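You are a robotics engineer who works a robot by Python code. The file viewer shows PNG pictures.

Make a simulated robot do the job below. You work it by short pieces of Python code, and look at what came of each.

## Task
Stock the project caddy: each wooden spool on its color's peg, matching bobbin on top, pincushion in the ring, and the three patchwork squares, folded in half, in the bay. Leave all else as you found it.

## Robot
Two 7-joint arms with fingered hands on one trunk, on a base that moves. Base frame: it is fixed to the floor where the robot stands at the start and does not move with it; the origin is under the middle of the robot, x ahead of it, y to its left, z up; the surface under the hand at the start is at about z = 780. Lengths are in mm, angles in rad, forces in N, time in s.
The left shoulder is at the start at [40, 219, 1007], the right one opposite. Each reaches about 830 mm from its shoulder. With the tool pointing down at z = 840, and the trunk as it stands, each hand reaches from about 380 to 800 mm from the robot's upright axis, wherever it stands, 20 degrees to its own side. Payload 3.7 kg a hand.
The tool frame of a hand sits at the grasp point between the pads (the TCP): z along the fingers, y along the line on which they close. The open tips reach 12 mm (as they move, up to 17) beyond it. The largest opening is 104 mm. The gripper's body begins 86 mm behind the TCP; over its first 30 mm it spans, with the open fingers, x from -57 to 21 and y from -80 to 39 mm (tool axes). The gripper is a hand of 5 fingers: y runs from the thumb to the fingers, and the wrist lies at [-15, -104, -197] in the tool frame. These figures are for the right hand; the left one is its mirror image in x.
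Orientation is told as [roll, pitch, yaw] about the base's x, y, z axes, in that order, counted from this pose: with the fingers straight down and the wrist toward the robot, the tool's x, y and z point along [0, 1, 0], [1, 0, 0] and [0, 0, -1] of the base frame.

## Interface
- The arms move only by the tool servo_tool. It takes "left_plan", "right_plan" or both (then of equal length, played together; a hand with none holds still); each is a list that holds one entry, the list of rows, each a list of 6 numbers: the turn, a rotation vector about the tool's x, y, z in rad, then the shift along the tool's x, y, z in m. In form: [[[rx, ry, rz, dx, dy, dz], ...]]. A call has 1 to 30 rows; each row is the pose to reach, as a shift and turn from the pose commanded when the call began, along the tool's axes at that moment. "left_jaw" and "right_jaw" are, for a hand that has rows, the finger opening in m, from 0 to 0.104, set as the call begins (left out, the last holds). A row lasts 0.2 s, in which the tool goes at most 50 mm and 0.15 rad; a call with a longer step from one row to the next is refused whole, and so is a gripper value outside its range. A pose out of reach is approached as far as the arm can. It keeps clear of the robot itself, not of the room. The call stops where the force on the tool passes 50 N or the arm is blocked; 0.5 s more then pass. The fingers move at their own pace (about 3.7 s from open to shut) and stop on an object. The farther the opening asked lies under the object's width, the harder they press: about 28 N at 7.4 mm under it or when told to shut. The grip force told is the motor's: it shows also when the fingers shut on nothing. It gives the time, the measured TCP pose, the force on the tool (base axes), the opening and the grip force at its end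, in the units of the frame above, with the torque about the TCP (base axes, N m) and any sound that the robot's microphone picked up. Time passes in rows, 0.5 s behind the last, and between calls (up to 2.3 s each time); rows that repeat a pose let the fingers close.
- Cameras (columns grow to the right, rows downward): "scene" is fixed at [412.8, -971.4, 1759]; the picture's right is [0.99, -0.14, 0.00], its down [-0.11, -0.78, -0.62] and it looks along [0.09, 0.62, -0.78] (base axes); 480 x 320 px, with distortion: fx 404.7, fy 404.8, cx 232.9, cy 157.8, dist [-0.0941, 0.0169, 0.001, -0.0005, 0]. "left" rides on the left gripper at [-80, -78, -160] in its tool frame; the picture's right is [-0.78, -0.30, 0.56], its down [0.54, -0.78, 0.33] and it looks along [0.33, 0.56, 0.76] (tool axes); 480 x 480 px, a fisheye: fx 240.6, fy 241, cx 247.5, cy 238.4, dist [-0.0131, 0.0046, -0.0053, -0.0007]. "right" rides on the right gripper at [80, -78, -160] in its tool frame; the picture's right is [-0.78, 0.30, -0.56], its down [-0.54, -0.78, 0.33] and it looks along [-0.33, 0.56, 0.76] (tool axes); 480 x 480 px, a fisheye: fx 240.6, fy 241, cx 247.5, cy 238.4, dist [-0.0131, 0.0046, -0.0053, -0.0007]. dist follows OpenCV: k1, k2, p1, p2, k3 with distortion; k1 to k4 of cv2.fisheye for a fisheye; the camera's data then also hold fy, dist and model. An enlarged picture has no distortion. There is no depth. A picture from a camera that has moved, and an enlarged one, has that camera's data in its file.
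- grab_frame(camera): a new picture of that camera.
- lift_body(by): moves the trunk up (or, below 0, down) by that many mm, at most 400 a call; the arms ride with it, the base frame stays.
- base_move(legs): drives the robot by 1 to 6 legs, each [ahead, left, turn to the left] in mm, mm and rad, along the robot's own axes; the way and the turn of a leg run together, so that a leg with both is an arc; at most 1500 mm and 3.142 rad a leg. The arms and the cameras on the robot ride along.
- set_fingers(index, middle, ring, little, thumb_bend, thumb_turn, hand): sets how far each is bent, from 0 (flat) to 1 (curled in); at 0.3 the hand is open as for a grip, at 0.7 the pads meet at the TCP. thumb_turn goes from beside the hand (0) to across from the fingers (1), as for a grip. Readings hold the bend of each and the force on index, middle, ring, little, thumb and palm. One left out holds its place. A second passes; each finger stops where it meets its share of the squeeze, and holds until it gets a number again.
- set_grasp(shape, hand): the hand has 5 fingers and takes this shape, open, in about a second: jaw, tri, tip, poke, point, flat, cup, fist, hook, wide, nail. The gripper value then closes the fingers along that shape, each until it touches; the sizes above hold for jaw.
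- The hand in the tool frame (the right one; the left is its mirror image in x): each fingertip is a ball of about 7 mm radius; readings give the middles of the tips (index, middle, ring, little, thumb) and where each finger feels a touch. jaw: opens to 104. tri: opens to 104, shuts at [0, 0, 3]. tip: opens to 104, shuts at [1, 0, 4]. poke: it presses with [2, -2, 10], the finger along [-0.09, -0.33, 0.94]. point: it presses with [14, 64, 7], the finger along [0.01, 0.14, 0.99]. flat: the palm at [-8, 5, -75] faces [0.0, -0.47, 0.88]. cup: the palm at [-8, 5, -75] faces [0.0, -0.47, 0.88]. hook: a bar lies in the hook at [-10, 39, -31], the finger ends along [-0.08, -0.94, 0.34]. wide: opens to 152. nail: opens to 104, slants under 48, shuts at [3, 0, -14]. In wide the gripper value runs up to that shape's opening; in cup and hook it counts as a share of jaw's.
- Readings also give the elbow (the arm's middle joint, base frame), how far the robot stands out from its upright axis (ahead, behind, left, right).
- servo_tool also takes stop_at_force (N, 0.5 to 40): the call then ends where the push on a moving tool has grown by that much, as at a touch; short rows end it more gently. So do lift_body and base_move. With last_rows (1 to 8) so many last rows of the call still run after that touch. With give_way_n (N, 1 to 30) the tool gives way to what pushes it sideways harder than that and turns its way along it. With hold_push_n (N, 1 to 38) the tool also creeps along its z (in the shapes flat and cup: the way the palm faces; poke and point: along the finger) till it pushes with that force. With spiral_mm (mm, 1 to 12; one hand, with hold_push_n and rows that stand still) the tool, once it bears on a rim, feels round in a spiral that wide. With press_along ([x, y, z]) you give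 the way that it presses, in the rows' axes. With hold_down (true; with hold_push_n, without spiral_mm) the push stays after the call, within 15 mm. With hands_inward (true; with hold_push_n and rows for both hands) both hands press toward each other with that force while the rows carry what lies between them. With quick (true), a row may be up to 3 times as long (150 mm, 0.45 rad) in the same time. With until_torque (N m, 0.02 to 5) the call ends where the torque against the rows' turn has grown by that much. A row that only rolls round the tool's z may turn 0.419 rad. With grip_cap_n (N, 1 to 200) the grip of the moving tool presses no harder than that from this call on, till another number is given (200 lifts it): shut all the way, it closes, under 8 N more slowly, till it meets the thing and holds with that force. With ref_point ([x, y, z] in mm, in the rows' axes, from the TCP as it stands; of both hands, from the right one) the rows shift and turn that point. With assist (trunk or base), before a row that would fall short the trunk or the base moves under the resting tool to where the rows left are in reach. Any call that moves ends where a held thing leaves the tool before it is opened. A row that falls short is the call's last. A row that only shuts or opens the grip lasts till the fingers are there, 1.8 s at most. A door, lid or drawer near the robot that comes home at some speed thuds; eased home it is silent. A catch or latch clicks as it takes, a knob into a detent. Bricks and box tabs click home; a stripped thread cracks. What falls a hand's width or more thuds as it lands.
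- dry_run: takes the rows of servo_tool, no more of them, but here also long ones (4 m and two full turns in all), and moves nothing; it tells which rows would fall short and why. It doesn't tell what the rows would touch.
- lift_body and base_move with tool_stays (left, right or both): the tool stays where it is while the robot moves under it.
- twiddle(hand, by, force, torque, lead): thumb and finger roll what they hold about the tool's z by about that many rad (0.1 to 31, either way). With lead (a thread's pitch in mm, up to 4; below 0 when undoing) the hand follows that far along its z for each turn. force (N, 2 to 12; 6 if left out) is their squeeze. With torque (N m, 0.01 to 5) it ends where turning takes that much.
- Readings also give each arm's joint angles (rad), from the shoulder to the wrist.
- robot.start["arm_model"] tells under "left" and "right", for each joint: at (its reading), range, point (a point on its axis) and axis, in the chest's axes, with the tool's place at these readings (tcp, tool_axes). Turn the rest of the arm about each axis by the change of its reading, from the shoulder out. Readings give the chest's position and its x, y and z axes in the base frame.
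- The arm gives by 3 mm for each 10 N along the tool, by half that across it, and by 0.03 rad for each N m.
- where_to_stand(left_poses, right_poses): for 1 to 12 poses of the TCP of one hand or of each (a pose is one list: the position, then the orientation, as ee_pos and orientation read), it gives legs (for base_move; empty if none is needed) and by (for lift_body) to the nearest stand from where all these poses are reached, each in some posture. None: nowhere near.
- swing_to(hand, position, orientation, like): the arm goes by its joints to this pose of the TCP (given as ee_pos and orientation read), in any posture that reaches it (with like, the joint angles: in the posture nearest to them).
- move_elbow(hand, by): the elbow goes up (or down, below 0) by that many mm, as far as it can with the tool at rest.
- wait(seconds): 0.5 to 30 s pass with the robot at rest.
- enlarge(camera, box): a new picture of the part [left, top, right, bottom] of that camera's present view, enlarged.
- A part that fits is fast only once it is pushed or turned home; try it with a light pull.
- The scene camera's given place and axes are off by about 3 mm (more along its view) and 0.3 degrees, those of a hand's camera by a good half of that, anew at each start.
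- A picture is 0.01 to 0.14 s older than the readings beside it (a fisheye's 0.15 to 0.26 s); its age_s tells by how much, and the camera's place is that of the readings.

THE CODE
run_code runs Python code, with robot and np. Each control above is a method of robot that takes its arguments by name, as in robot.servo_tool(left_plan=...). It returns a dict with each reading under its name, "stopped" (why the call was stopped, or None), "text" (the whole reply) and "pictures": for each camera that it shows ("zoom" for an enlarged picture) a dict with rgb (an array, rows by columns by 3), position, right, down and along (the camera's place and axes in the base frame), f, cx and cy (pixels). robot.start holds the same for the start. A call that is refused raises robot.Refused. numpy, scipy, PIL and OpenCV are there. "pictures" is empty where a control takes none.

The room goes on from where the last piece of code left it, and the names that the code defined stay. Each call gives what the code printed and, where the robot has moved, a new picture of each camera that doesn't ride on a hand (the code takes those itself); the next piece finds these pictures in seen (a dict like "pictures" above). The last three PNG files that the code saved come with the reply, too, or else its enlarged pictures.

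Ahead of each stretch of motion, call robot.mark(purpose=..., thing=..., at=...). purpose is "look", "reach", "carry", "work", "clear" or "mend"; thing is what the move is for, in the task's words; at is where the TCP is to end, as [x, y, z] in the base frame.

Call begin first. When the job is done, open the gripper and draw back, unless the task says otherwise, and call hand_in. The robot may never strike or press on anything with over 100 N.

Request:
begin()

```text
The code runs in /workdir/runs/start0.
t: 0.0
left_ee_pos: [478.0, -61.1, 993.8]
left_orientation: [-0.002, 0.002, -0.005]
left_contact_force: [0.0, 0.0, 0.0]
left_ft_torque: [0.0, 0.0, 0.0]
left_gripper_width: 103.6
left_finger_force: 0.2
left_shape: jaw
left_bend: [0.3, 0.3, 0.3, 0.3, 0.3, 0.97]
left_finger forces: [0.0, 0.0, 0.0, 0.0, 0.0, 0.0]
left_fingertips: [[-6.0, 58.3, 2.9], [10.5, 59.0, 3.6], [28.3, 59.8, -0.3], [43.5, 57.1, -19.3], [-0.3, -59.5, 1.8]]
left_joint angles: [1.93, 0.127, -1.391, 1.559, 1.285, -1.698, 1.384]
left_elbow: [336.1, 240.1, 1122.0]
right_ee_pos: [336.7, -488.0, 984.4]
right_orientation: [0.002, -0.007, 0.004]
right_contact_force: [0.0, 0.0, 0.0]
right_ft_torque: [0.0, 0.0, 0.0]
right_gripper_width: 103.6
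right_finger_force: 0.0
right_shape: jaw
right_bend: [0.3, 0.3, 0.3, 0.3, 0.3, 0.97]
right_finger forces: [0.1, 0.0, 0.0, 0.0, 0.0, 0.0]
right_fingertips: [[6.0, 58.5, 2.5], [-10.7, 59.4, 4.2], [-27.5, 59.1, -0.2], [-42.7, 57.2, -19.0], [-0.5, -59.5, 1.8]]
right_joint angles: [-0.531, 1.4, 1.319, 1.922, 1.557, -1.714, 0.183]
right_elbow: [27.0, -535.0, 974.1]
trunk travel left (down, up): [-244.0, 227.0]
robot x, y, heading: [-1.5, -0.2, -0.0]
stands out: [560.0, 420.0, 290.0, 590.0]
chest position: [0.5, -2.5, 1006.9]
chest axes: [[1.0, 0.0, -0.0006], [0.0, 1.0, 0.0024], [0.0006, -0.0024, 1.0]]
at 0 s; pictures: scene
```

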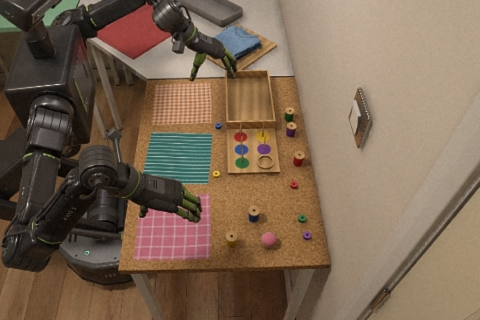

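```python
import numpy as np, cv2
from PIL import Image
print(robot.start.keys())
print({k:v for k,v in robot.start['pictures']['scene'].items() if k!='rgb'})
print(robot.start['arm_model'])
r=robot.enlarge(camera='scene',box=[200,60,330,190])
print(r['text'])
z1=r['pictures']['zoom']; Image.fromarray(z1['rgb']).save('z1.png')
print({k:v for k,v in z1.items() if k!='rgb'}, z1['rgb'].shape)
L0=robot.grab_frame(camera='left')['pictures']['left']; Image.fromarray(L0['rgb']).save('l.png')
R0=robot.grab_frame(camera='right')['pictures']['right']; Image.fromarray(R0['rgb']).save('r.png')
print({k:v for k,v in L0.items() if k!='rgb'})
```

```text
dict_keys(['stopped', 'text', 't', 'left_ee_pos', 'left_orientation', 'left_contact_force', 'left_ft_torque', 'left_gripper_width', 'left_finger_force', 'left_shape', 'left_bend', 'left_finger forces', 'left_fingertips', 'left_joint angles', 'left_elbow', 'right_ee_pos', 'right_orientation', 'right_contact_force', 'right_ft_torque', 'right_gripper_width', 'right_finger_force', 'right_shape', 'right_bend', 'right_finger forces', 'right_fingertips', 'right_joint angles', 'right_elbow', 'trunk travel left (down, up)', 'robot x, y, heading', 'stands out', 'chest position', 'chest axes', 'pictures', 'arm_model'])
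{'position': array([ 412.8, -971.4, 1759. ]), 'right': array([ 0.9905, -0.1372,  0.    ]), 'down': array([-0.1076, -0.7763, -0.6211]), 'along': array([ 0.0852,  0.6152, -0.7838]), 'f': 404.7, 'cx': 232.9, 'cy': 157.8, 'fy': 404.8, 'dist': array([-0.0941,  0.0169,  0.001 , -0.0005,  0.    ]), 'model': 'radial', 'age_s': 0.032}
{'left': {'at': [1.93016, 0.12793, -1.39068, 1.55928, 1.28509, -1.69855, 1.38405], 'range': [[-1.15192, 2.96706], [-0.40143, 2.56563], [-2.56563, 2.56563], [0.03491, 2.51327], [-2.86234, 2.86234], [-2.00713, 2.00713], [-3.00197, 3.00197]], 'point': [[39.4, 153.0, 0.2], [39.4, 221.6, 0.1], [127.7, 233.8, 33.3], [334.9, 242.8, 115.1], [359.5, 154.3, 142.5], [372.5, -39.5, 185.9], [405.6, -40.0, 142.0]], 'axis': [[0.0, -1.0, 0.0024], [-0.3523, 0.0023, 0.9359], [-0.9282, -0.1284, -0.3491], [0.368, -0.1798, -0.9123], [-0.065, 0.9737, -0.2182], [-0.7863, -0.1846, -0.5897], [-0.6012, 0.0081, 0.7991]], 'slides': [False, False, False, False, False, False, False], 'tcp': [476.7, -56.3, -11.3], 'tool_axes': [[0.0057, 1.0, -0.0058], [1.0, -0.0057, -0.0007], [-0.0008, -0.0058, -1.0]]}, 'right': {'at': [-0.53006, 1.39906, 1.31877, 1.92248, 1.55596, -1.71444, 0.18326], 'range': [[-1.15192, 2.96706], [-0.40143, 2.56563], [-2.56563, 2.56563], [0.03491, 2.51327], [-2.86234, 2.86234], [-2.00713, 2.00713], [-3.00197, 3.00197]], 'point': [[39.4, -148.2, 1.0], [39.4, -216.7, 1.1], [31.2, -310.5, -12.7], [25.9, -532.6, -31.0], [93.2, -534.9, 37.2], [229.4, -497.9, 177.7], [262.9, -497.9, 134.0]], 'axis': [[0.0, -1.0, 0.0024], [-0.8631, 0.0012, 0.505], [-0.0863, -0.9856, -0.1452], [-0.7118, -0.0409, 0.7012], [0.6841, 0.1856, 0.7053], [0.1485, -0.9823, 0.1145], [0.6088, -0.0004, -0.7933]], 'slides': [False, False, False, False, False, False, False], 'tcp': [335.5, -483.2, -18.7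], 'tool_axes': [[-0.0039, 1.0, -0.0035], [1.0, 0.0039, 0.0088], [0.0088, -0.0035, -1.0]]}}
2.44 times; it has an f, cx and cy of its own
{'position': array([ 412.8, -971.4, 1759. ]), 'right': array([ 0.9905, -0.1372,  0.    ]), 'down': array([-0.1076, -0.7763, -0.6211]), 'along': array([ 0.0852,  0.6152, -0.7838]), 'f': 986.4, 'cx': 160.5, 'cy': 241.1, 'age_s': 0.032} (320, 480, 3)
{'position': array([ 399.4, -140.4, 1154.4]), 'right': array([-0.3018, -0.7751, -0.5551]), 'down': array([-0.7752,  0.5385, -0.3303]), 'along': array([ 0.555 ,  0.3306, -0.7633]), 'f': 240.6, 'cx': 247.5, 'cy': 238.4, 'fy': 241.0, 'dist': array([-0.0131,  0.0046, -0.0053, -0.0007]), 'model': 'fisheye', 'age_s': 0.187}
at 0 s; pictures: z1.png, l.png, r.png
```

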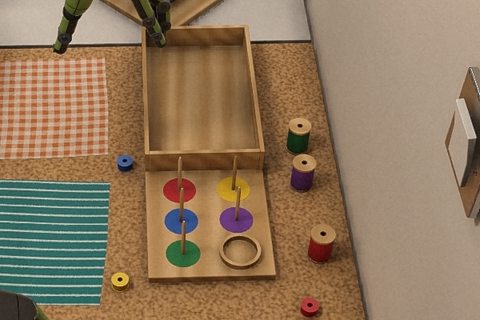

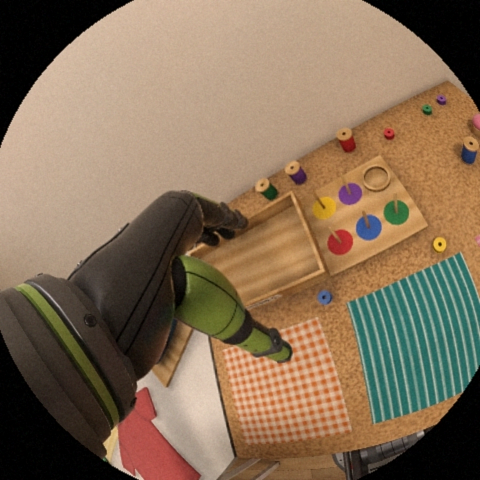

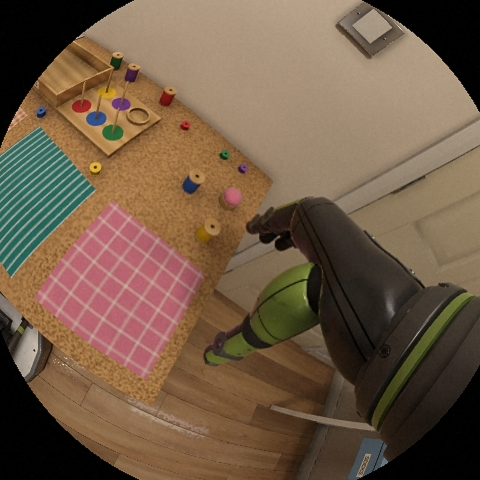

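```python
def zoom(cam,box,name=None,scale=2):
    r=robot.enlarge(camera=cam,box=[int(b) for b in box])
    z=r['pictures']['zoom']
    if name:
        im=Image.fromarray(z['rgb']); im=im.resize((im.width*scale,im.height*scale),Image.BICUBIC); im.save(name)
    return z
Za=zoom('scene',[220,115,310,175],'a.png')
Zb=zoom('scene',[215,185,320,255],'b.png')
Zc=zoom('scene',[200,60,305,130],'c.png')
for z in (Za,Zb,Zc): print({k:v for k,v in z.items() if k!='rgb'}, z['rgb'].shape)
```

```text
{'position': array([ 412.8, -971.4, 1759. ]), 'right': array([ 0.9905, -0.1372,  0.    ]), 'down': array([-0.1076, -0.7763, -0.6211]), 'along': array([ 0.0852,  0.6152, -0.7838]), 'f': 2147.8, 'cx': 68.5, 'cy': 228.3, 'age_s': 0.032} (320, 480, 3)
{'position': array([ 412.8, -971.4, 1759. ]), 'right': array([ 0.9905, -0.1372,  0.    ]), 'down': array([-0.1076, -0.7763, -0.6211]), 'along': array([ 0.0852,  0.6152, -0.7838]), 'f': 1826.5, 'cx': 81.9, 'cy': -122.7, 'age_s': 0.032} (320, 480, 3)
{'position': array([ 412.8, -971.4, 1759. ]), 'right': array([ 0.9905, -0.1372,  0.    ]), 'down': array([-0.1076, -0.7763, -0.6211]), 'along': array([ 0.0852,  0.6152, -0.7838]), 'f': 1826.5, 'cx': 150.3, 'cy': 445.3, 'age_s': 0.032} (320, 480, 3)
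at 0 s; pictures: a.png, b.png, c.png
```

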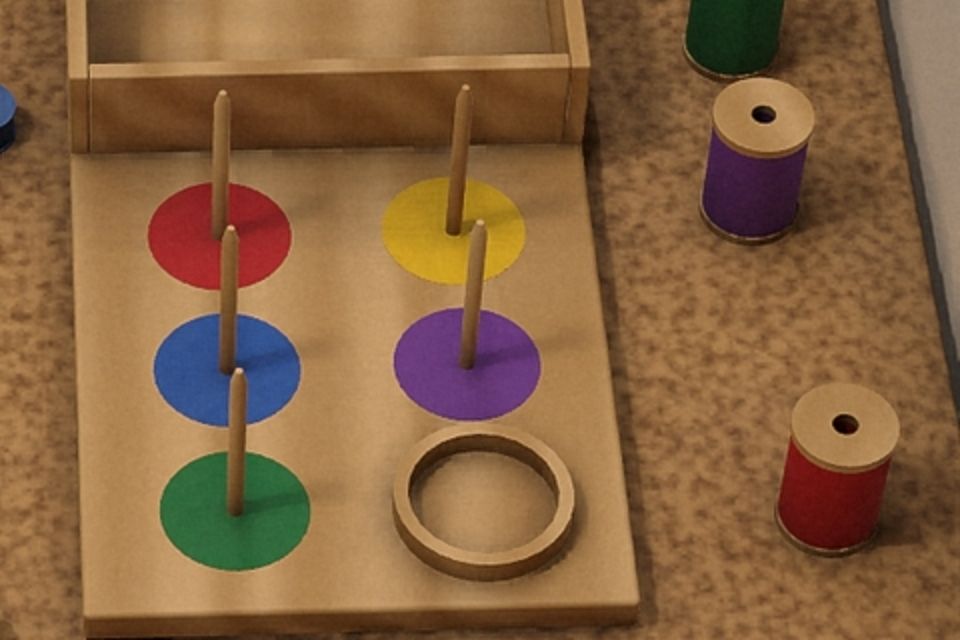

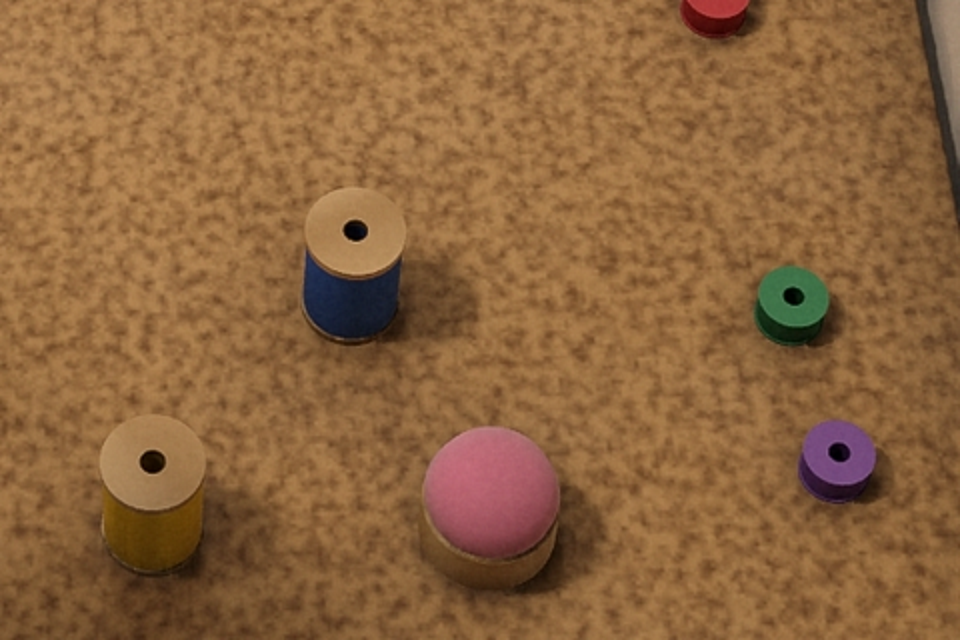

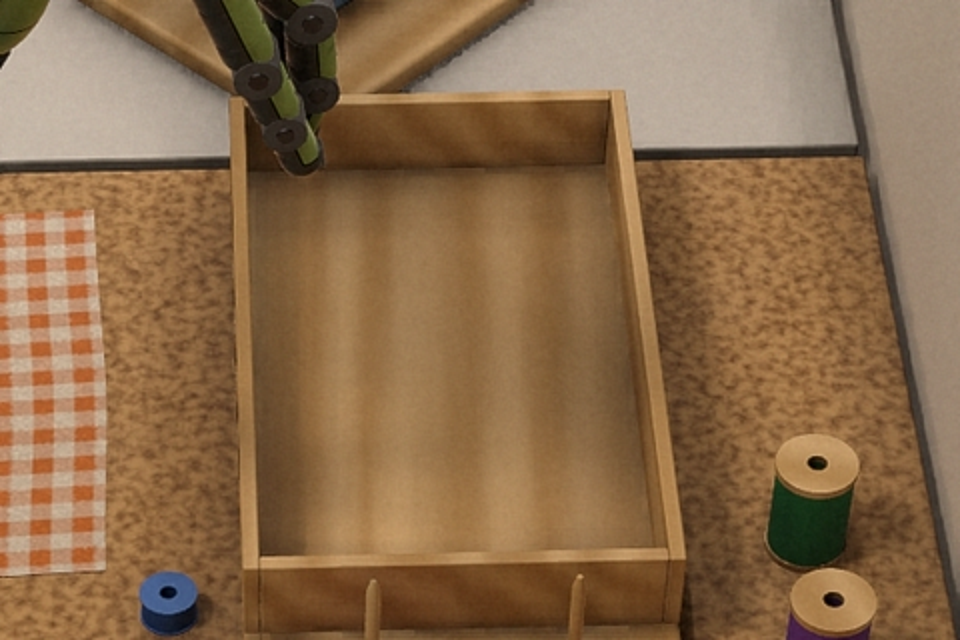

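```python
def ray(c,u,v):
    if c.get('model')=='fisheye':
        K=np.array([[c['f'],0,c['cx']],[0,c['fy'],c['cy']],[0,0,1.]])
        x=(u-c['cx'])/c['f']; y=(v-c['cy'])/c['fy']; td=np.hypot(x,y); k=c['dist']; t=td
        for _ in range(30):
            t=t-(t*(1+k[0]*t**2+k[1]*t**4+k[2]*t**6+k[3]*t**8)-td)/(1+3*k[0]*t**2+5*k[1]*t**4+7*k[2]*t**6+9*k[3]*t**8)
        s=np.sin(t)/max(td,1e-9); d=np.array([x*s,y*s,np.cos(t)])
    elif c.get('model')=='radial':
        K=np.array([[c['f'],0,c['cx']],[0,c['fy'],c['cy']],[0,0,1.]])
        p=cv2.undistortPoints(np.array([[[u,v]]],float),K,np.array(c['dist']))[0,0]; d=np.array([p[0],p[1],1])
    else:
        d=np.array([(u-c['cx'])/c['f'],(v-c['cy'])/c.get('fy',c['f']),1])
    w=d[0]*np.array(c['right'])+d[1]*np.array(c['down'])+d[2]*np.array(c['along'])
    return np.array(c['position'],float), w/np.linalg.norm(w)
def proj(c,P):
    q=np.array(P,float)-c['position']; d=np.array([q@c['right'],q@c['down'],q@c['along']])
    if c.get('model')=='fisheye':
        r=np.hypot(d[0],d[1]); t=np.arctan2(r,d[2]); k=c['dist']; td=t*(1+k[0]*t**2+k[1]*t**4+k[2]*t**6+k[3]*t**8)
        return np.array([c['cx']+c['f']*td*d[0]/r,c['cy']+c['fy']*td*d[1]/r])
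    x,y=d[0]/d[2],d[1]/d[2]
    if c.get('model')=='radial':
        k1,k2,p1,p2,k3=c['dist']; r2=x*x+y*y; s=1+k1*r2+k2*r2*r2+k3*r2**3
        x,y=x*s+2*p1*x*y+p2*(r2+2*x*x), y*s+p1*(r2+2*y*y)+2*p2*x*y
    return np.array([c['cx']+c['f']*x,c['cy']+c.get('fy',c['f'])*y])
def onz(c,u,v,z):
    o,d=ray(c,u,v); return o+d*(z-o[2])/d[2]
def tri(rays):
    A=np.zeros((3,3)); b=np.zeros(3)
    for o,d in rays:
        M=np.eye(3)-np.outer(d,d); A+=M; b+=M@o
    P=np.linalg.solve(A,b)
    return P,[float(np.linalg.norm(np.cross(P-o,d))) for o,d in rays]
def u2(u,v,s=2): return ((u+0.5)/s-0.5,(v+0.5)/s-0.5)
np.set_printoptions(precision=1,suppress=True)
La=zoom('left',[300,140,430,280],'a.png')
Ra=zoom('right',[45,45,190,175],'b.png')
Rb=zoom('right',[160,110,280,255],'c.png')
for z in (La,Ra,Rb): print({k:np.round(v,4).tolist() for k,v in z.items() if k!='rgb'}, z['rgb'].shape)
```

```text
{'position': [399.4, -140.4, 1154.4], 'right': [-0.3018, -0.7751, -0.5551], 'down': [-0.7752, 0.5385, -0.3303], 'along': [0.555, 0.3306, -0.7633], 'f': 584.9, 'cx': -130.7, 'cy': 339.5, 'age_s': 0.187} (480, 480, 3)
{'position': [257.7, -409.3, 1144.5], 'right': [0.2961, -0.7756, 0.5576], 'down': [-0.7722, -0.5379, -0.3382], 'along': [0.5622, -0.3304, -0.7582], 'f': 253.3, 'cx': 543.2, 'cy': 543.2, 'age_s': 0.183} (480, 480, 3)
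{'position': [257.7, -409.3, 1144.5], 'right': [0.2961, -0.7756, 0.5576], 'down': [-0.7722, -0.5379, -0.3382], 'along': [0.5622, -0.3304, -0.7582], 'f': 687.6, 'cx': 334.8, 'cy': 430.2, 'age_s': 0.183} (480, 480, 3)
at 0 s; pictures: a.png, b.png, c.png
```

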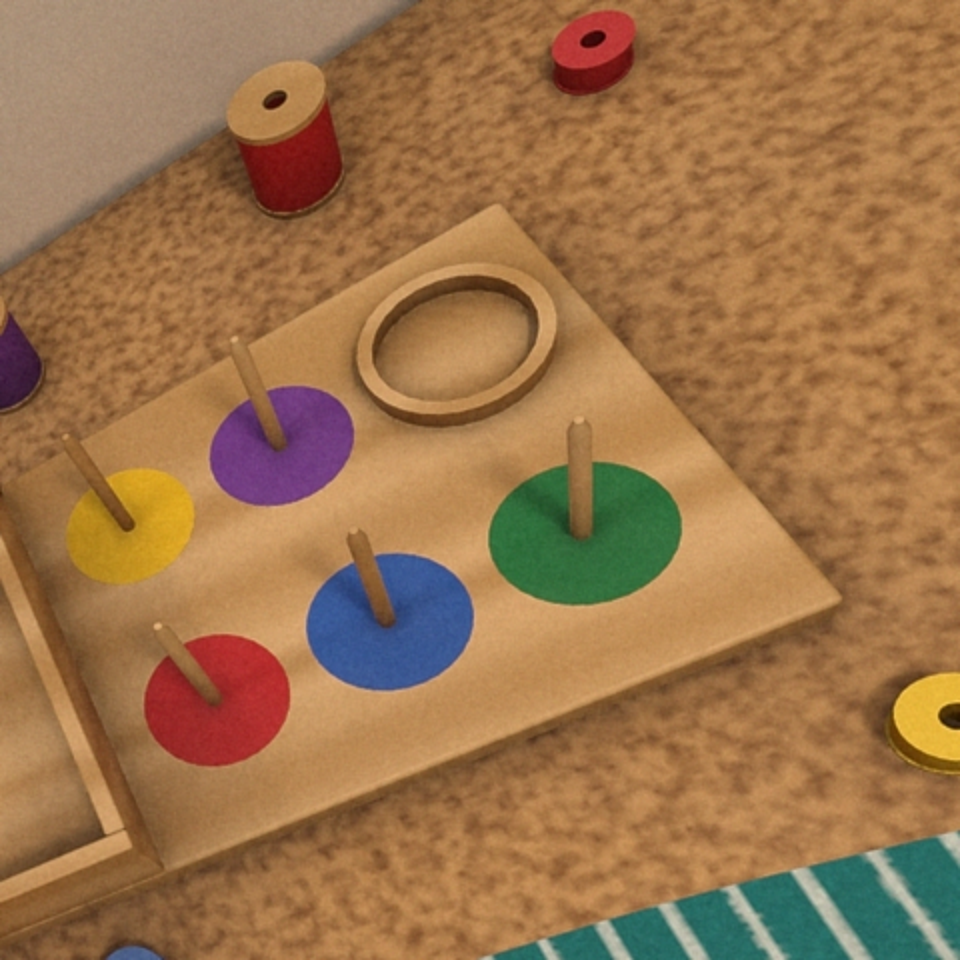

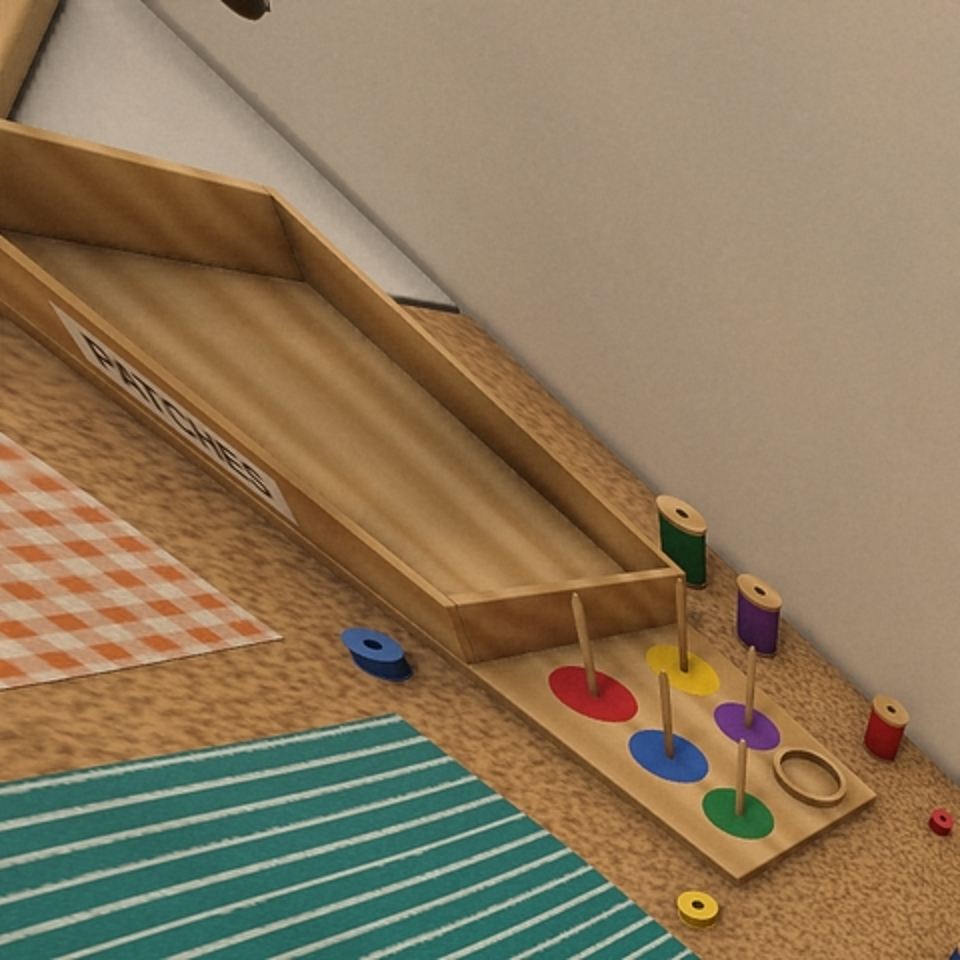

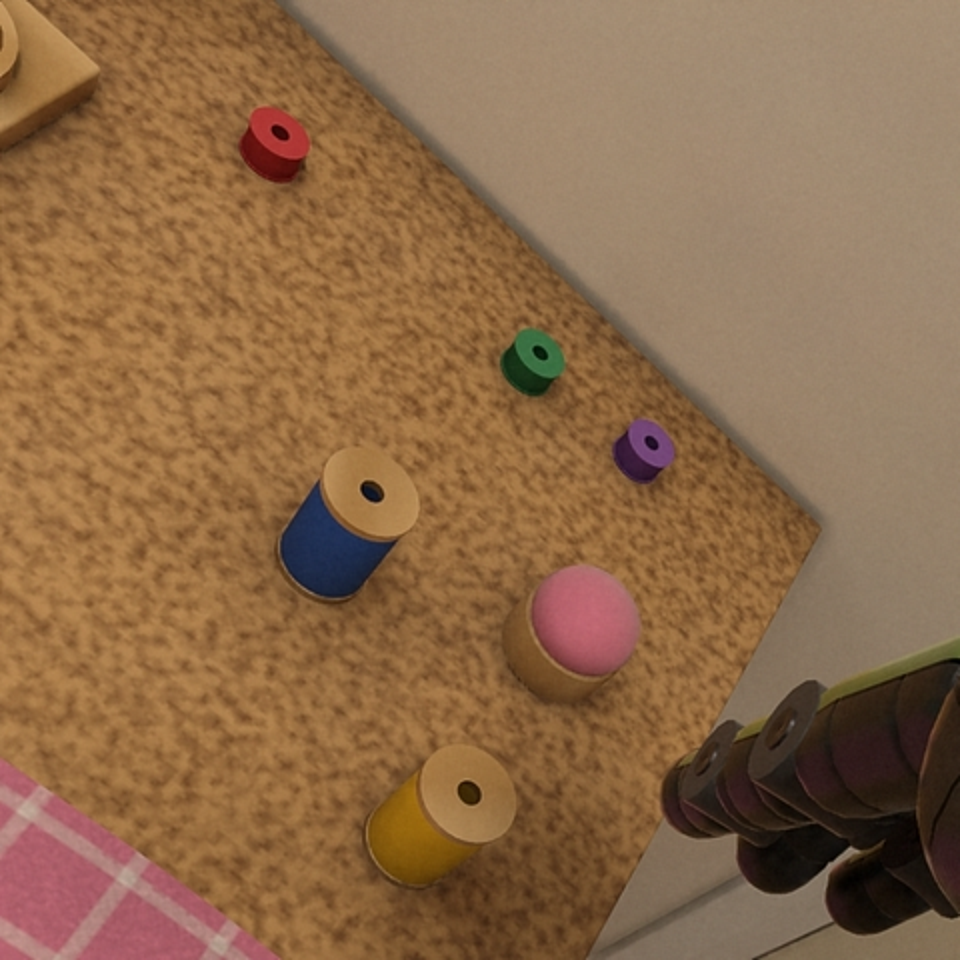

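```python
def T(*obs):
    P,e=tri([ray(c,*u2(u,v)) for c,u,v in obs]); return P,np.round(e,1)
O={
'pegtip red':[(Za,222,91),(La,158,625),(Ra,575,594)],
'pegtip blue':[(Za,231,227),(La,354,530),(Ra,663,672)],
'pegtip green':[(Za,239,370),(La,580,420),(Ra,743,740)],
'pegtip yellow':[(Za,465,86),(La,66,436),(Ra,680,579)],
'pegtip purple':[(Za,480,221),(La,235,339),(Ra,752,647)],
'pegbase red':[(Za,220,235.5),(La,217,699),(Ra,593,693)],
'pegbase blue':[(Za,227,369.5),(La,390,621),(Ra,668,755)],
'pegbase green':[(Za,235.5,510.5),(La,585,533),(Ra,738,813)],
'pegbase yellow':[(Za,454,230.5),(La,130,525),(Ra,683,669)],
'pegbase purple':[(Za,467,363.5),(La,282,445),(Ra,747,726)],
'ring':[(Za,484,495),(La,457,338),(Ra,810,774)],
'sp red':[(Za,845,424),(La,275,99),(Ra,891,709)],
'sp purple':[(Za,763.5,114),(Ra,759,591)],
'sp green':[(Zc,817,463),(Ra,682,513)],
'sp blue':[(Zb,355.5,230),(Rb,372,491)],
'sp yellow':[(Zb,152.5,461),(Rb,469,792)],
'bob green':[(Zb,793,296),(Rb,540,353)],
'bob purple':[(Zb,839,452),(Rb,651,443)],
'bob red':[(La,593,39),(Rb,280,132)],
'bob blue':[(Zc,168,592),(Ra,373,645)],
'bob yellow':[(La,957,716),(Ra,698,905)],
'cushion':[(Zb,492,492),(Rb,586,620)],
'corner fr':[(Za,638,601),(La,498,205),(Ra,876,796)],
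'corner fl':[(Za,84,617),(La,841,599),(Ra,738,877)],
'bay near-right top':[(Zc,685,558),(Ra,684,572)],
'bay near-left top':[(Zc,243,568),(Ra,447,606),(La,133,848)],
'bay far-right top':[(Zc,625,91),(Ra,273,189)],
'bay far-right floor':[(Zc,604,164),(Ra,304,281)],
}
M0={}
for k,o in O.items():
    P,e=T(*o); M0[k]=P; print(k,P,e)
S0=robot.start['pictures']['scene']
Zd=zoom('scene',[130,70,250,150],'a.png')
Ze=zoom('scene',[125,120,245,200],'b.png')
Zf=zoom('scene',[120,185,240,275],'c.png')
```

```text
pegtip red [ 551.9 -130.3  856.4] [2.8 1.3 3.6]
pegtip blue [ 546.4 -181.9  855.5] [2.7 1.7 3.5]
pegtip green [ 540.6 -233.7  856.2] [3.1 2.1 3.7]
pegtip yellow [ 621.5 -138.2  856.8] [2.8 1.6 4. ]
pegtip purple [ 615.8 -189.6  856.4] [3.  2.1 4.2]
pegbase red [ 551.7 -130.5  794.6] [3.5 1.8 4.6]
pegbase blue [ 545.8 -182.1  794.7] [3.7 2.2 4.7]
pegbase green [ 540.3 -233.8  794.4] [3.7 2.6 4.6]
pegbase yellow [ 621.5 -138.3  794.8] [3.5 2.1 5. ]
pegbase purple [ 615.6 -189.9  794.7] [3.4 2.5 4.9]
ring [ 609.6 -243.8  801.6] [3.6 2.9 5. ]
sp red [ 710.  -250.5  824.9] [3.2 2.8 5. ]
sp purple [ 718.1 -126.5  820.2] [3.4 3.4]
sp green [726.7 -60.9 821.6] [3.6 3.6]
sp blue [ 547.9 -417.9  818.4] [1.9 1.9]
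sp yellow [ 477.6 -485.5  817.9] [1.4 1.4]
bob green [ 679.8 -441.1  788.9] [2.3 2.3]
bob purple [ 680.5 -494.3  788.7] [2.2 2.2]
bob red [ 668.8 -328.5  803.4] [0.3 0.3]
bob blue [489.4 -63.  789.4] [2.8 2.8]
bob yellow [ 456.1 -261.   799.6] [0.1 0.1]
cushion [ 574.9 -499.   800.1] [1.9 1.9]
corner fr [ 647.3 -280.8  792.8] [3.  2.9 4.4]
corner fl [ 493.9 -264.1  793.3] [3.3 2.1 4. ]
bay near-right top [ 669.2 -103.6  824.6] [3.6 3.6]
bay near-left top [512.4 -91.6 827.7] [2.8 3.  1.2]
bay far-right top [695.5 148.6 825.5] [4.1 4.1]
bay far-right floor [688.4 143.6 793.3] [3.9 3.9]
at 0 s; pictures: a.png, b.png, c.png
```

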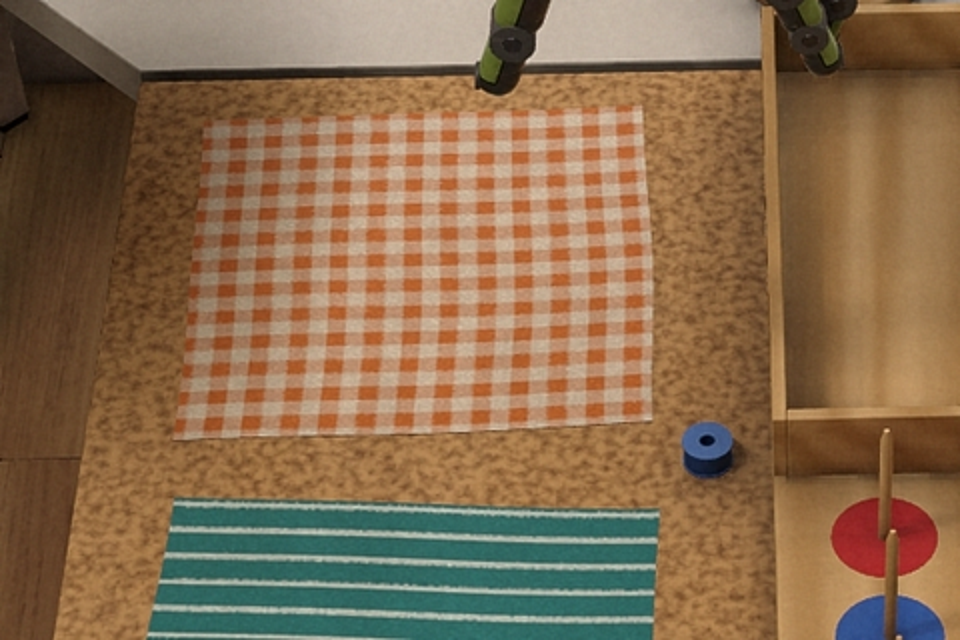

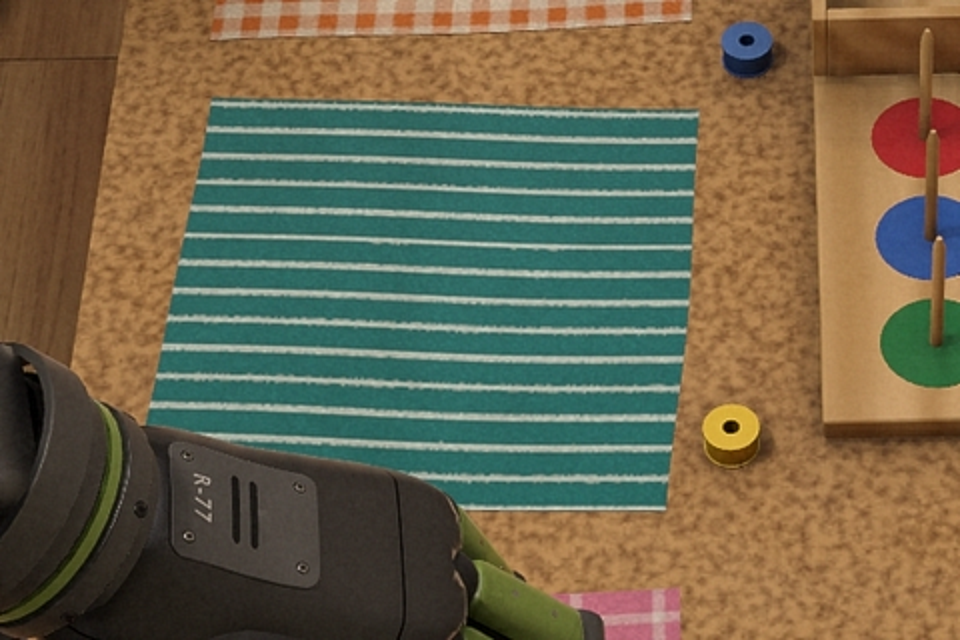

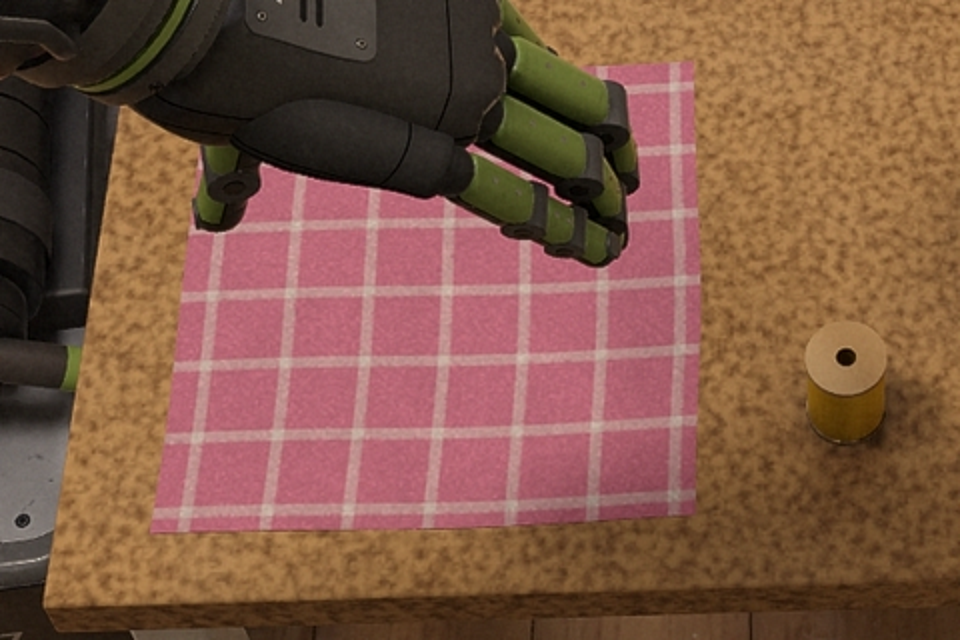

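```python
from scipy.optimize import least_squares
from scipy.spatial.transform import Rotation as Rot
O['bob blue'].append((Zd,707,440)); O['bob yellow'].append((Ze,731,427))
O['teal far-left']=[(Ze,699,111),(Ra,399,714)]
O['orange far-right']=[(Zd,652,421),(Ra,283,638)]
def camid(c):
    p=c['position']
    return 0 if p[2]>1500 else (1 if p[1]>-200 else 2)
def corr(c,x):
    d=dict(c); R=Rot.from_rotvec(x[3:]).as_matrix()
    d['position']=np.array(c['position'])+x[:3]
    for k in('right','down','along'): d[k]=R@np.array(c[k])
    return d
keys=[k for k in O if k!='cushion']
def res(x):
    out=[]
    C=x[:18].reshape(3,6); P=dict(zip(keys,x[18:].reshape(-1,3)))
    for k in keys:
        for c,u,v in O[k]:
            out+=list((proj(corr(c,C[camid(c)]),P[k])-np.array(u2(u,v)))/0.6)
    out+=list(C[0,:3]/3)+list(C[0,3:]/0.005)
    for i in(1,2): out+=list(C[i,:3]/3.5)+list(C[i,3:]/0.007)
    for pre in('pegtip','pegbase','sp ','bob '):
        z=np.array([P[k][2] for k in keys if k.startswith(pre)]); out+=list((z-z.mean())/0.2)
    for col in('red','blue','green','yellow','purple'): out+=list((P['pegtip '+col]-P['pegbase '+col])[:2]/0.2)
    return np.array(out)
x0=np.r_[np.zeros(18),np.concatenate([M0[k] if k in M0 else T(*O[k])[0] for k in keys])]
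s=least_squares(res,x0,loss='soft_l1',x_scale='jac'); C0=s.x[:18].reshape(3,6); M=dict(zip(keys,s.x[18:].reshape(-1,3)))
print(np.round(C0[:,:3],1),np.round(C0[:,3:]*1000,1),s.cost)
for k in keys: print(k,M[k])
def sc(c): return corr(c,C0[0])
zt=M['teal far-left'][2]
def G(c,u,v,z): return onz(sc(c),*u2(u,v),z)
print('orange',[G(Zd,*p,zt) for p in[(204,126),(642,106),(652,421),(174,440)]])
print('teal',[G(Ze,*p,zt) for p in[(212,98),(699,111),(665,511)]])
print('pink',[G(Zf,*p,zt) for p in[(693,62),(695,515),(151,533)]])
print('wall',G(Zc,865,157,zt),G(Zc,950,570,zt),G(Zb,918,0,zt),G(Zb,958,225,zt), onz(corr(Rb,C0[2]),*u2(820,528),zt))
print('front edge',G(Zd,142,82,zt),G(Zf,45,605,zt))
zb=M['bay near-right top'][2]
print('bay inner',[G(Zc,*p,zb) for p in[(245,106),(610,100),(668,548),(259,556)]])
print('spool dia',np.linalg.norm(G(Zb,306,231,M['sp blue'][2])-G(Zb,406,231,M['sp blue'][2])),'bore',np.linalg.norm(G(Zb,343,231,M['sp blue'][2])-G(Zb,368,231,M['sp blue'][2])))
print('bob dia',np.linalg.norm(G(Zb,758,296,M['bob green'][2])-G(Zb,829,296,M['bob green'][2])),'bore',np.linalg.norm(G(Zb,783,296,M['bob green'][2])-G(Zb,804,296,M['bob green'][2])))
print('ring in/out',np.linalg.norm(G(Za,408,495,M['ring'][2])-G(Za,560,495,M['ring'][2])),np.linalg.norm(G(Za,392,495,M['ring'][2])-G(Za,576,495,M['ring'][2])))
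print('cushion',np.linalg.norm(G(Zb,421,510,805)-G(Zb,560,510,805)), 'peg',np.linalg.norm(G(Za,229,440,825)-G(Za,245,440,825)))
```

```text
[[-1.3 -0.  -0.1]
 [ 0.9  0.8 -0.8]
 [ 0.8 -0.7  1. ]] [[ 2.8 -0.   0.3]
 [ 6.1 -1.3 10.2]
 [-2.5  4.7 -2.3]] 18.935683245365063
pegtip red [ 552.7 -127.4  855. ]
pegtip blue [ 547.1 -179.4  854.9]
pegtip green [ 541.4 -231.3  854.9]
pegtip yellow [ 622.7 -134.9  855. ]
pegtip purple [ 617.  -186.8  855. ]
pegbase red [ 552.7 -127.4  792.5]
pegbase blue [ 547.  -179.4  792.5]
pegbase green [ 541.3 -231.3  792.5]
pegbase yellow [ 622.7 -134.9  792.5]
pegbase purple [ 617.  -186.8  792.5]
ring [ 611.1 -241.3  799.8]
sp red [ 711.8 -247.4  822.6]
sp purple [ 715.8 -128.3  822.6]
sp green [725.3 -61.7 822.6]
sp blue [ 544.9 -418.6  822.6]
sp yellow [ 475.  -485.7  822.6]
bob green [ 676.6 -441.6  791.9]
bob purple [ 677.2 -494.6  791.9]
bob red [ 680.2 -328.4  791.8]
bob blue [488.  -64.3 791.9]
bob yellow [ 459.8 -259.6  791.8]
corner fr [ 648.8 -277.8  791. ]
corner fl [ 494.7 -261.6  790.9]
bay near-right top [ 667.5 -104.7  826.2]
bay near-left top [512.8 -88.1 825.7]
bay far-right top [695.7 150.  825. ]
bay far-right floor [688.4 144.6 792.9]
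teal far-left [464.8 -93.1 783.5]
orange far-right [467.2 -39.8 781.1]
orange [array([284.2, 169.5, 783.5]), array([483.1, 155.7, 783.5]), array([467. , -42.3, 783.5]), array([268.4, -25.8, 783.5])]
teal [array([268.2, -58.6, 783.5]), array([464.8, -93.1, 783.5]), array([ 431.5, -288.6,  783.5])]
pink [array([ 433.3, -323.4,  783.5]), array([ 413.8, -521.8,  783.5]), array([ 215.4, -501.5,  783.5])]
wall [796.9 145.1 783.5] [774.2 -84.8 783.5] [ 745.6 -335.4  783.5] [ 735.5 -419.4  783.5] [ 713.6 -578.6  783.5]
front edge [256.4 203.9 783.5] [ 178.  -524.2  783.5]
bay inner [array([545.3, 159.8, 826.2]), array([688.4, 143.6, 826.2]), array([662.4, -99.5, 826.2]), array([519. , -83.5, 826.2])]
spool dia 29.687033401988966 bore 7.421759249791396
bob dia 21.491225965162002 bore 6.356559792408172
ring in/out 43.08611403289349 52.15687488371328
cushion 39.84330156021225 peg 4.461722467603718
at 0 s; pictures: none, as the robot has not moved
```

```python
R00=np.array([[0,1,0],[1,0,0],[0,0,-1.]]).T
def Rof(rpy): return Rot.from_euler('xyz',rpy).as_matrix()@R00
def rpy_of(R): return Rot.from_matrix(R@R00.T).as_euler('xyz')
ST={'r':robot.start}
def upd(r):
    if 'right_ee_pos' in r or 'left_ee_pos' in r:
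        d=dict(ST['r']); d.update(r); ST['r']=d
    return r
def pose(h): r=ST['r']; return np.array(r[h+'_ee_pos'],float),Rof(r[h+'_orientation'])
def rows_for(h,poses,base=None):
    p0,R0=base if base is not None else pose(h)
    return [list(map(float,np.r_[Rot.from_matrix(R0.T@R).as_rotvec(),R0.T@(np.array(p)-p0)/1000])) for p,R in poses]
def brief(r,h='right'):
    print('t',r.get('t'),'stopped',r['stopped'])
    for hh in ([h] if isinstance(h,str) else h):
        print(hh,{k[len(hh)+1:]:(np.round(v,3).tolist() if not isinstance(v,(str,dict)) else v) for k,v in r.items() if k.startswith(hh+'_') and k[len(hh)+1:] in('ee_pos','orientation','contact_force','gripper_width','finger_force','finger forces')})
robot.mark(purpose='reach',thing='yellow spool',at=[475,-486,818])
r=upd(robot.set_grasp(shape='tri',hand='right')); print(r['text'])
for nm,p,rpy in [('green sp',[725,-62,818],[0,0,-0.11]),('green sp',[725,-62,818],[0,0,0.5]),('red sp',[712,-247,818],[0,0,-0.11]),('purple bob',[677,-495,792],[0,0,-0.11]),('yellow peg',[623,-135,900],[0,0,-0.11])]:
    print(nm,rpy,robot.dry_run(right_plan=[rows_for('right',[(p,Rof(rpy))])])['text'])
R1=robot.grab_frame(camera='right')['pictures']['right']; Image.fromarray(R1['rgb']).resize((960,960),Image.BICUBIC).save('a.png')
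Zg=zoom('scene',[110,150,230,230],'b.png')
```

```text
t: 0.9
left_ee_pos: [477.7, -61.0, 994.0]
left_orientation: [0.0, 0.002, -0.005]
left_contact_force: [0.0, 0.1, 0.0]
left_ft_torque: [-0.01, 0.0, 0.0]
left_gripper_width: 103.6
left_finger_force: 0.1
left_shape: jaw
left_bend: [0.3, 0.3, 0.3, 0.3, 0.3, 0.97]
left_finger forces: [0.1, 0.1, 0.0, 0.1, 0.0, 0.0]
left_fingertips: [[-6.0, 58.3, 2.9], [10.5, 59.0, 3.6], [28.3, 59.8, -0.3], [43.5, 57.1, -19.3], [-0.3, -59.5, 1.8]]
left_joint angles: [1.93, 0.127, -1.391, 1.559, 1.286, -1.7, 1.384]
left_elbow: [336.1, 240.1, 1122.0]
right_ee_pos: [336.4, -488.0, 984.2]
right_orientation: [0.002, -0.007, 0.004]
right_contact_force: [0.0, -0.1, 0.1]
right_ft_torque: [0.0, 0.0, 0.0]
right_gripper_width: 102.2
right_finger_force: 0.0
right_shape: tri
right_bend: [0.31, 0.3, 0.92, 0.92, 0.3, 0.97]
right_finger forces: [0.1, 0.1, 0.1, 0.1, 0.0, 0.0]
right_fingertips: [[9.3, 58.2, 3.2], [-8.3, 59.5, 3.8], [-25.1, -7.6, -49.9], [-37.2, -9.2, -55.8], [-0.5, -59.5, 1.8]]
right_joint angles: [-0.531, 1.398, 1.319, 1.923, 1.557, -1.716, 0.183]
right_elbow: [25.8, -535.1, 974.1]
trunk travel left (down, up): [-244.0, 227.0]
robot x, y, heading: [-1.5, -0.2, -0.0]
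stands out: [560.0, 420.0, 290.0, 590.0]
chest position: [0.5, -2.5, 1006.9]
chest axes: [[1.0, 0.0, -0.0006], [0.0, 1.0, 0.0024], [0.0006, -0.0024, 1.0]]
green sp [0, 0, -0.11] right hand would fall short: row 1 (row 1: joint 1, 2 at its end (1 is at the shoulder); short by 165.0 mm and 0.035 rad; the last pose is in reach with the trunk moved by 50.0 mm; with assist the robot looks for a place from which the rows are in reach)
right fingertips at the last pose, as now bent (base frame): [[784.0, -59.0, 816.0], [783.0, -77.0, 815.0], [714.0, -85.0, 869.0], [712.0, -97.0, 875.0], [666.0, -55.0, 817.0]]
green sp [0, 0, 0.5] right hand would fall short: row 1 (row 1: joint 1, 2 at its end (1 is at the shoulder); short by 148.0 mm and 0.122 rad; another posture of the arm reaches the last pose; with assist the robot looks for a place from which the rows are in reach)
right fingertips at the last pose, as now bent (base frame): [[772.0, -26.0, 816.0], [781.0, -41.0, 815.0], [730.0, -87.0, 869.0], [735.0, -98.0, 875.0], [673.0, -90.0, 817.0]]
red sp [0, 0, -0.11] right hand would fall short: row 1 (row 1: joint 1, 2 at its end (1 is at the shoulder); short by 55.0 mm and 0.017 rad; another posture of the arm reaches the last pose; with assist the robot looks for a place from which the rows are in reach)
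right fingertips at the last pose, as now bent (base frame): [[771.0, -244.0, 817.0], [770.0, -262.0, 816.0], [701.0, -270.0, 870.0], [699.0, -282.0, 876.0], [653.0, -240.0, 818.0]]
purple bob [0, 0, -0.11] right hand would fall short: row 1 (row 1: joint 1, 5 at its end (1 is at the shoulder); short by 26.0 mm and 0.0 rad; another posture of the arm reaches the last pose; with assist the robot looks for a place from which the rows are in reach)
right fingertips at the last pose, as now bent (base frame): [[736.0, -492.0, 791.0], [735.0, -510.0, 790.0], [666.0, -518.0, 844.0], [664.0, -530.0, 850.0], [618.0, -488.0, 792.0]]
yellow peg [0, 0, -0.11] right hand would fall short: row 1 (row 1: joint 1, 2 at its end (1 is at the shoulder); short by 33.0 mm and 0.017 rad; another posture of the arm reaches the last pose; with assist the robot looks for a place from which the rows are in reach)
right fingertips at the last pose, as now bent (base frame): [[682.0, -131.0, 899.0], [681.0, -149.0, 898.0], [612.0, -158.0, 951.0], [610.0, -170.0, 957.0], [564.0, -128.0, 899.0]]
at 1 s; pictures: scene, a.png, b.png
```

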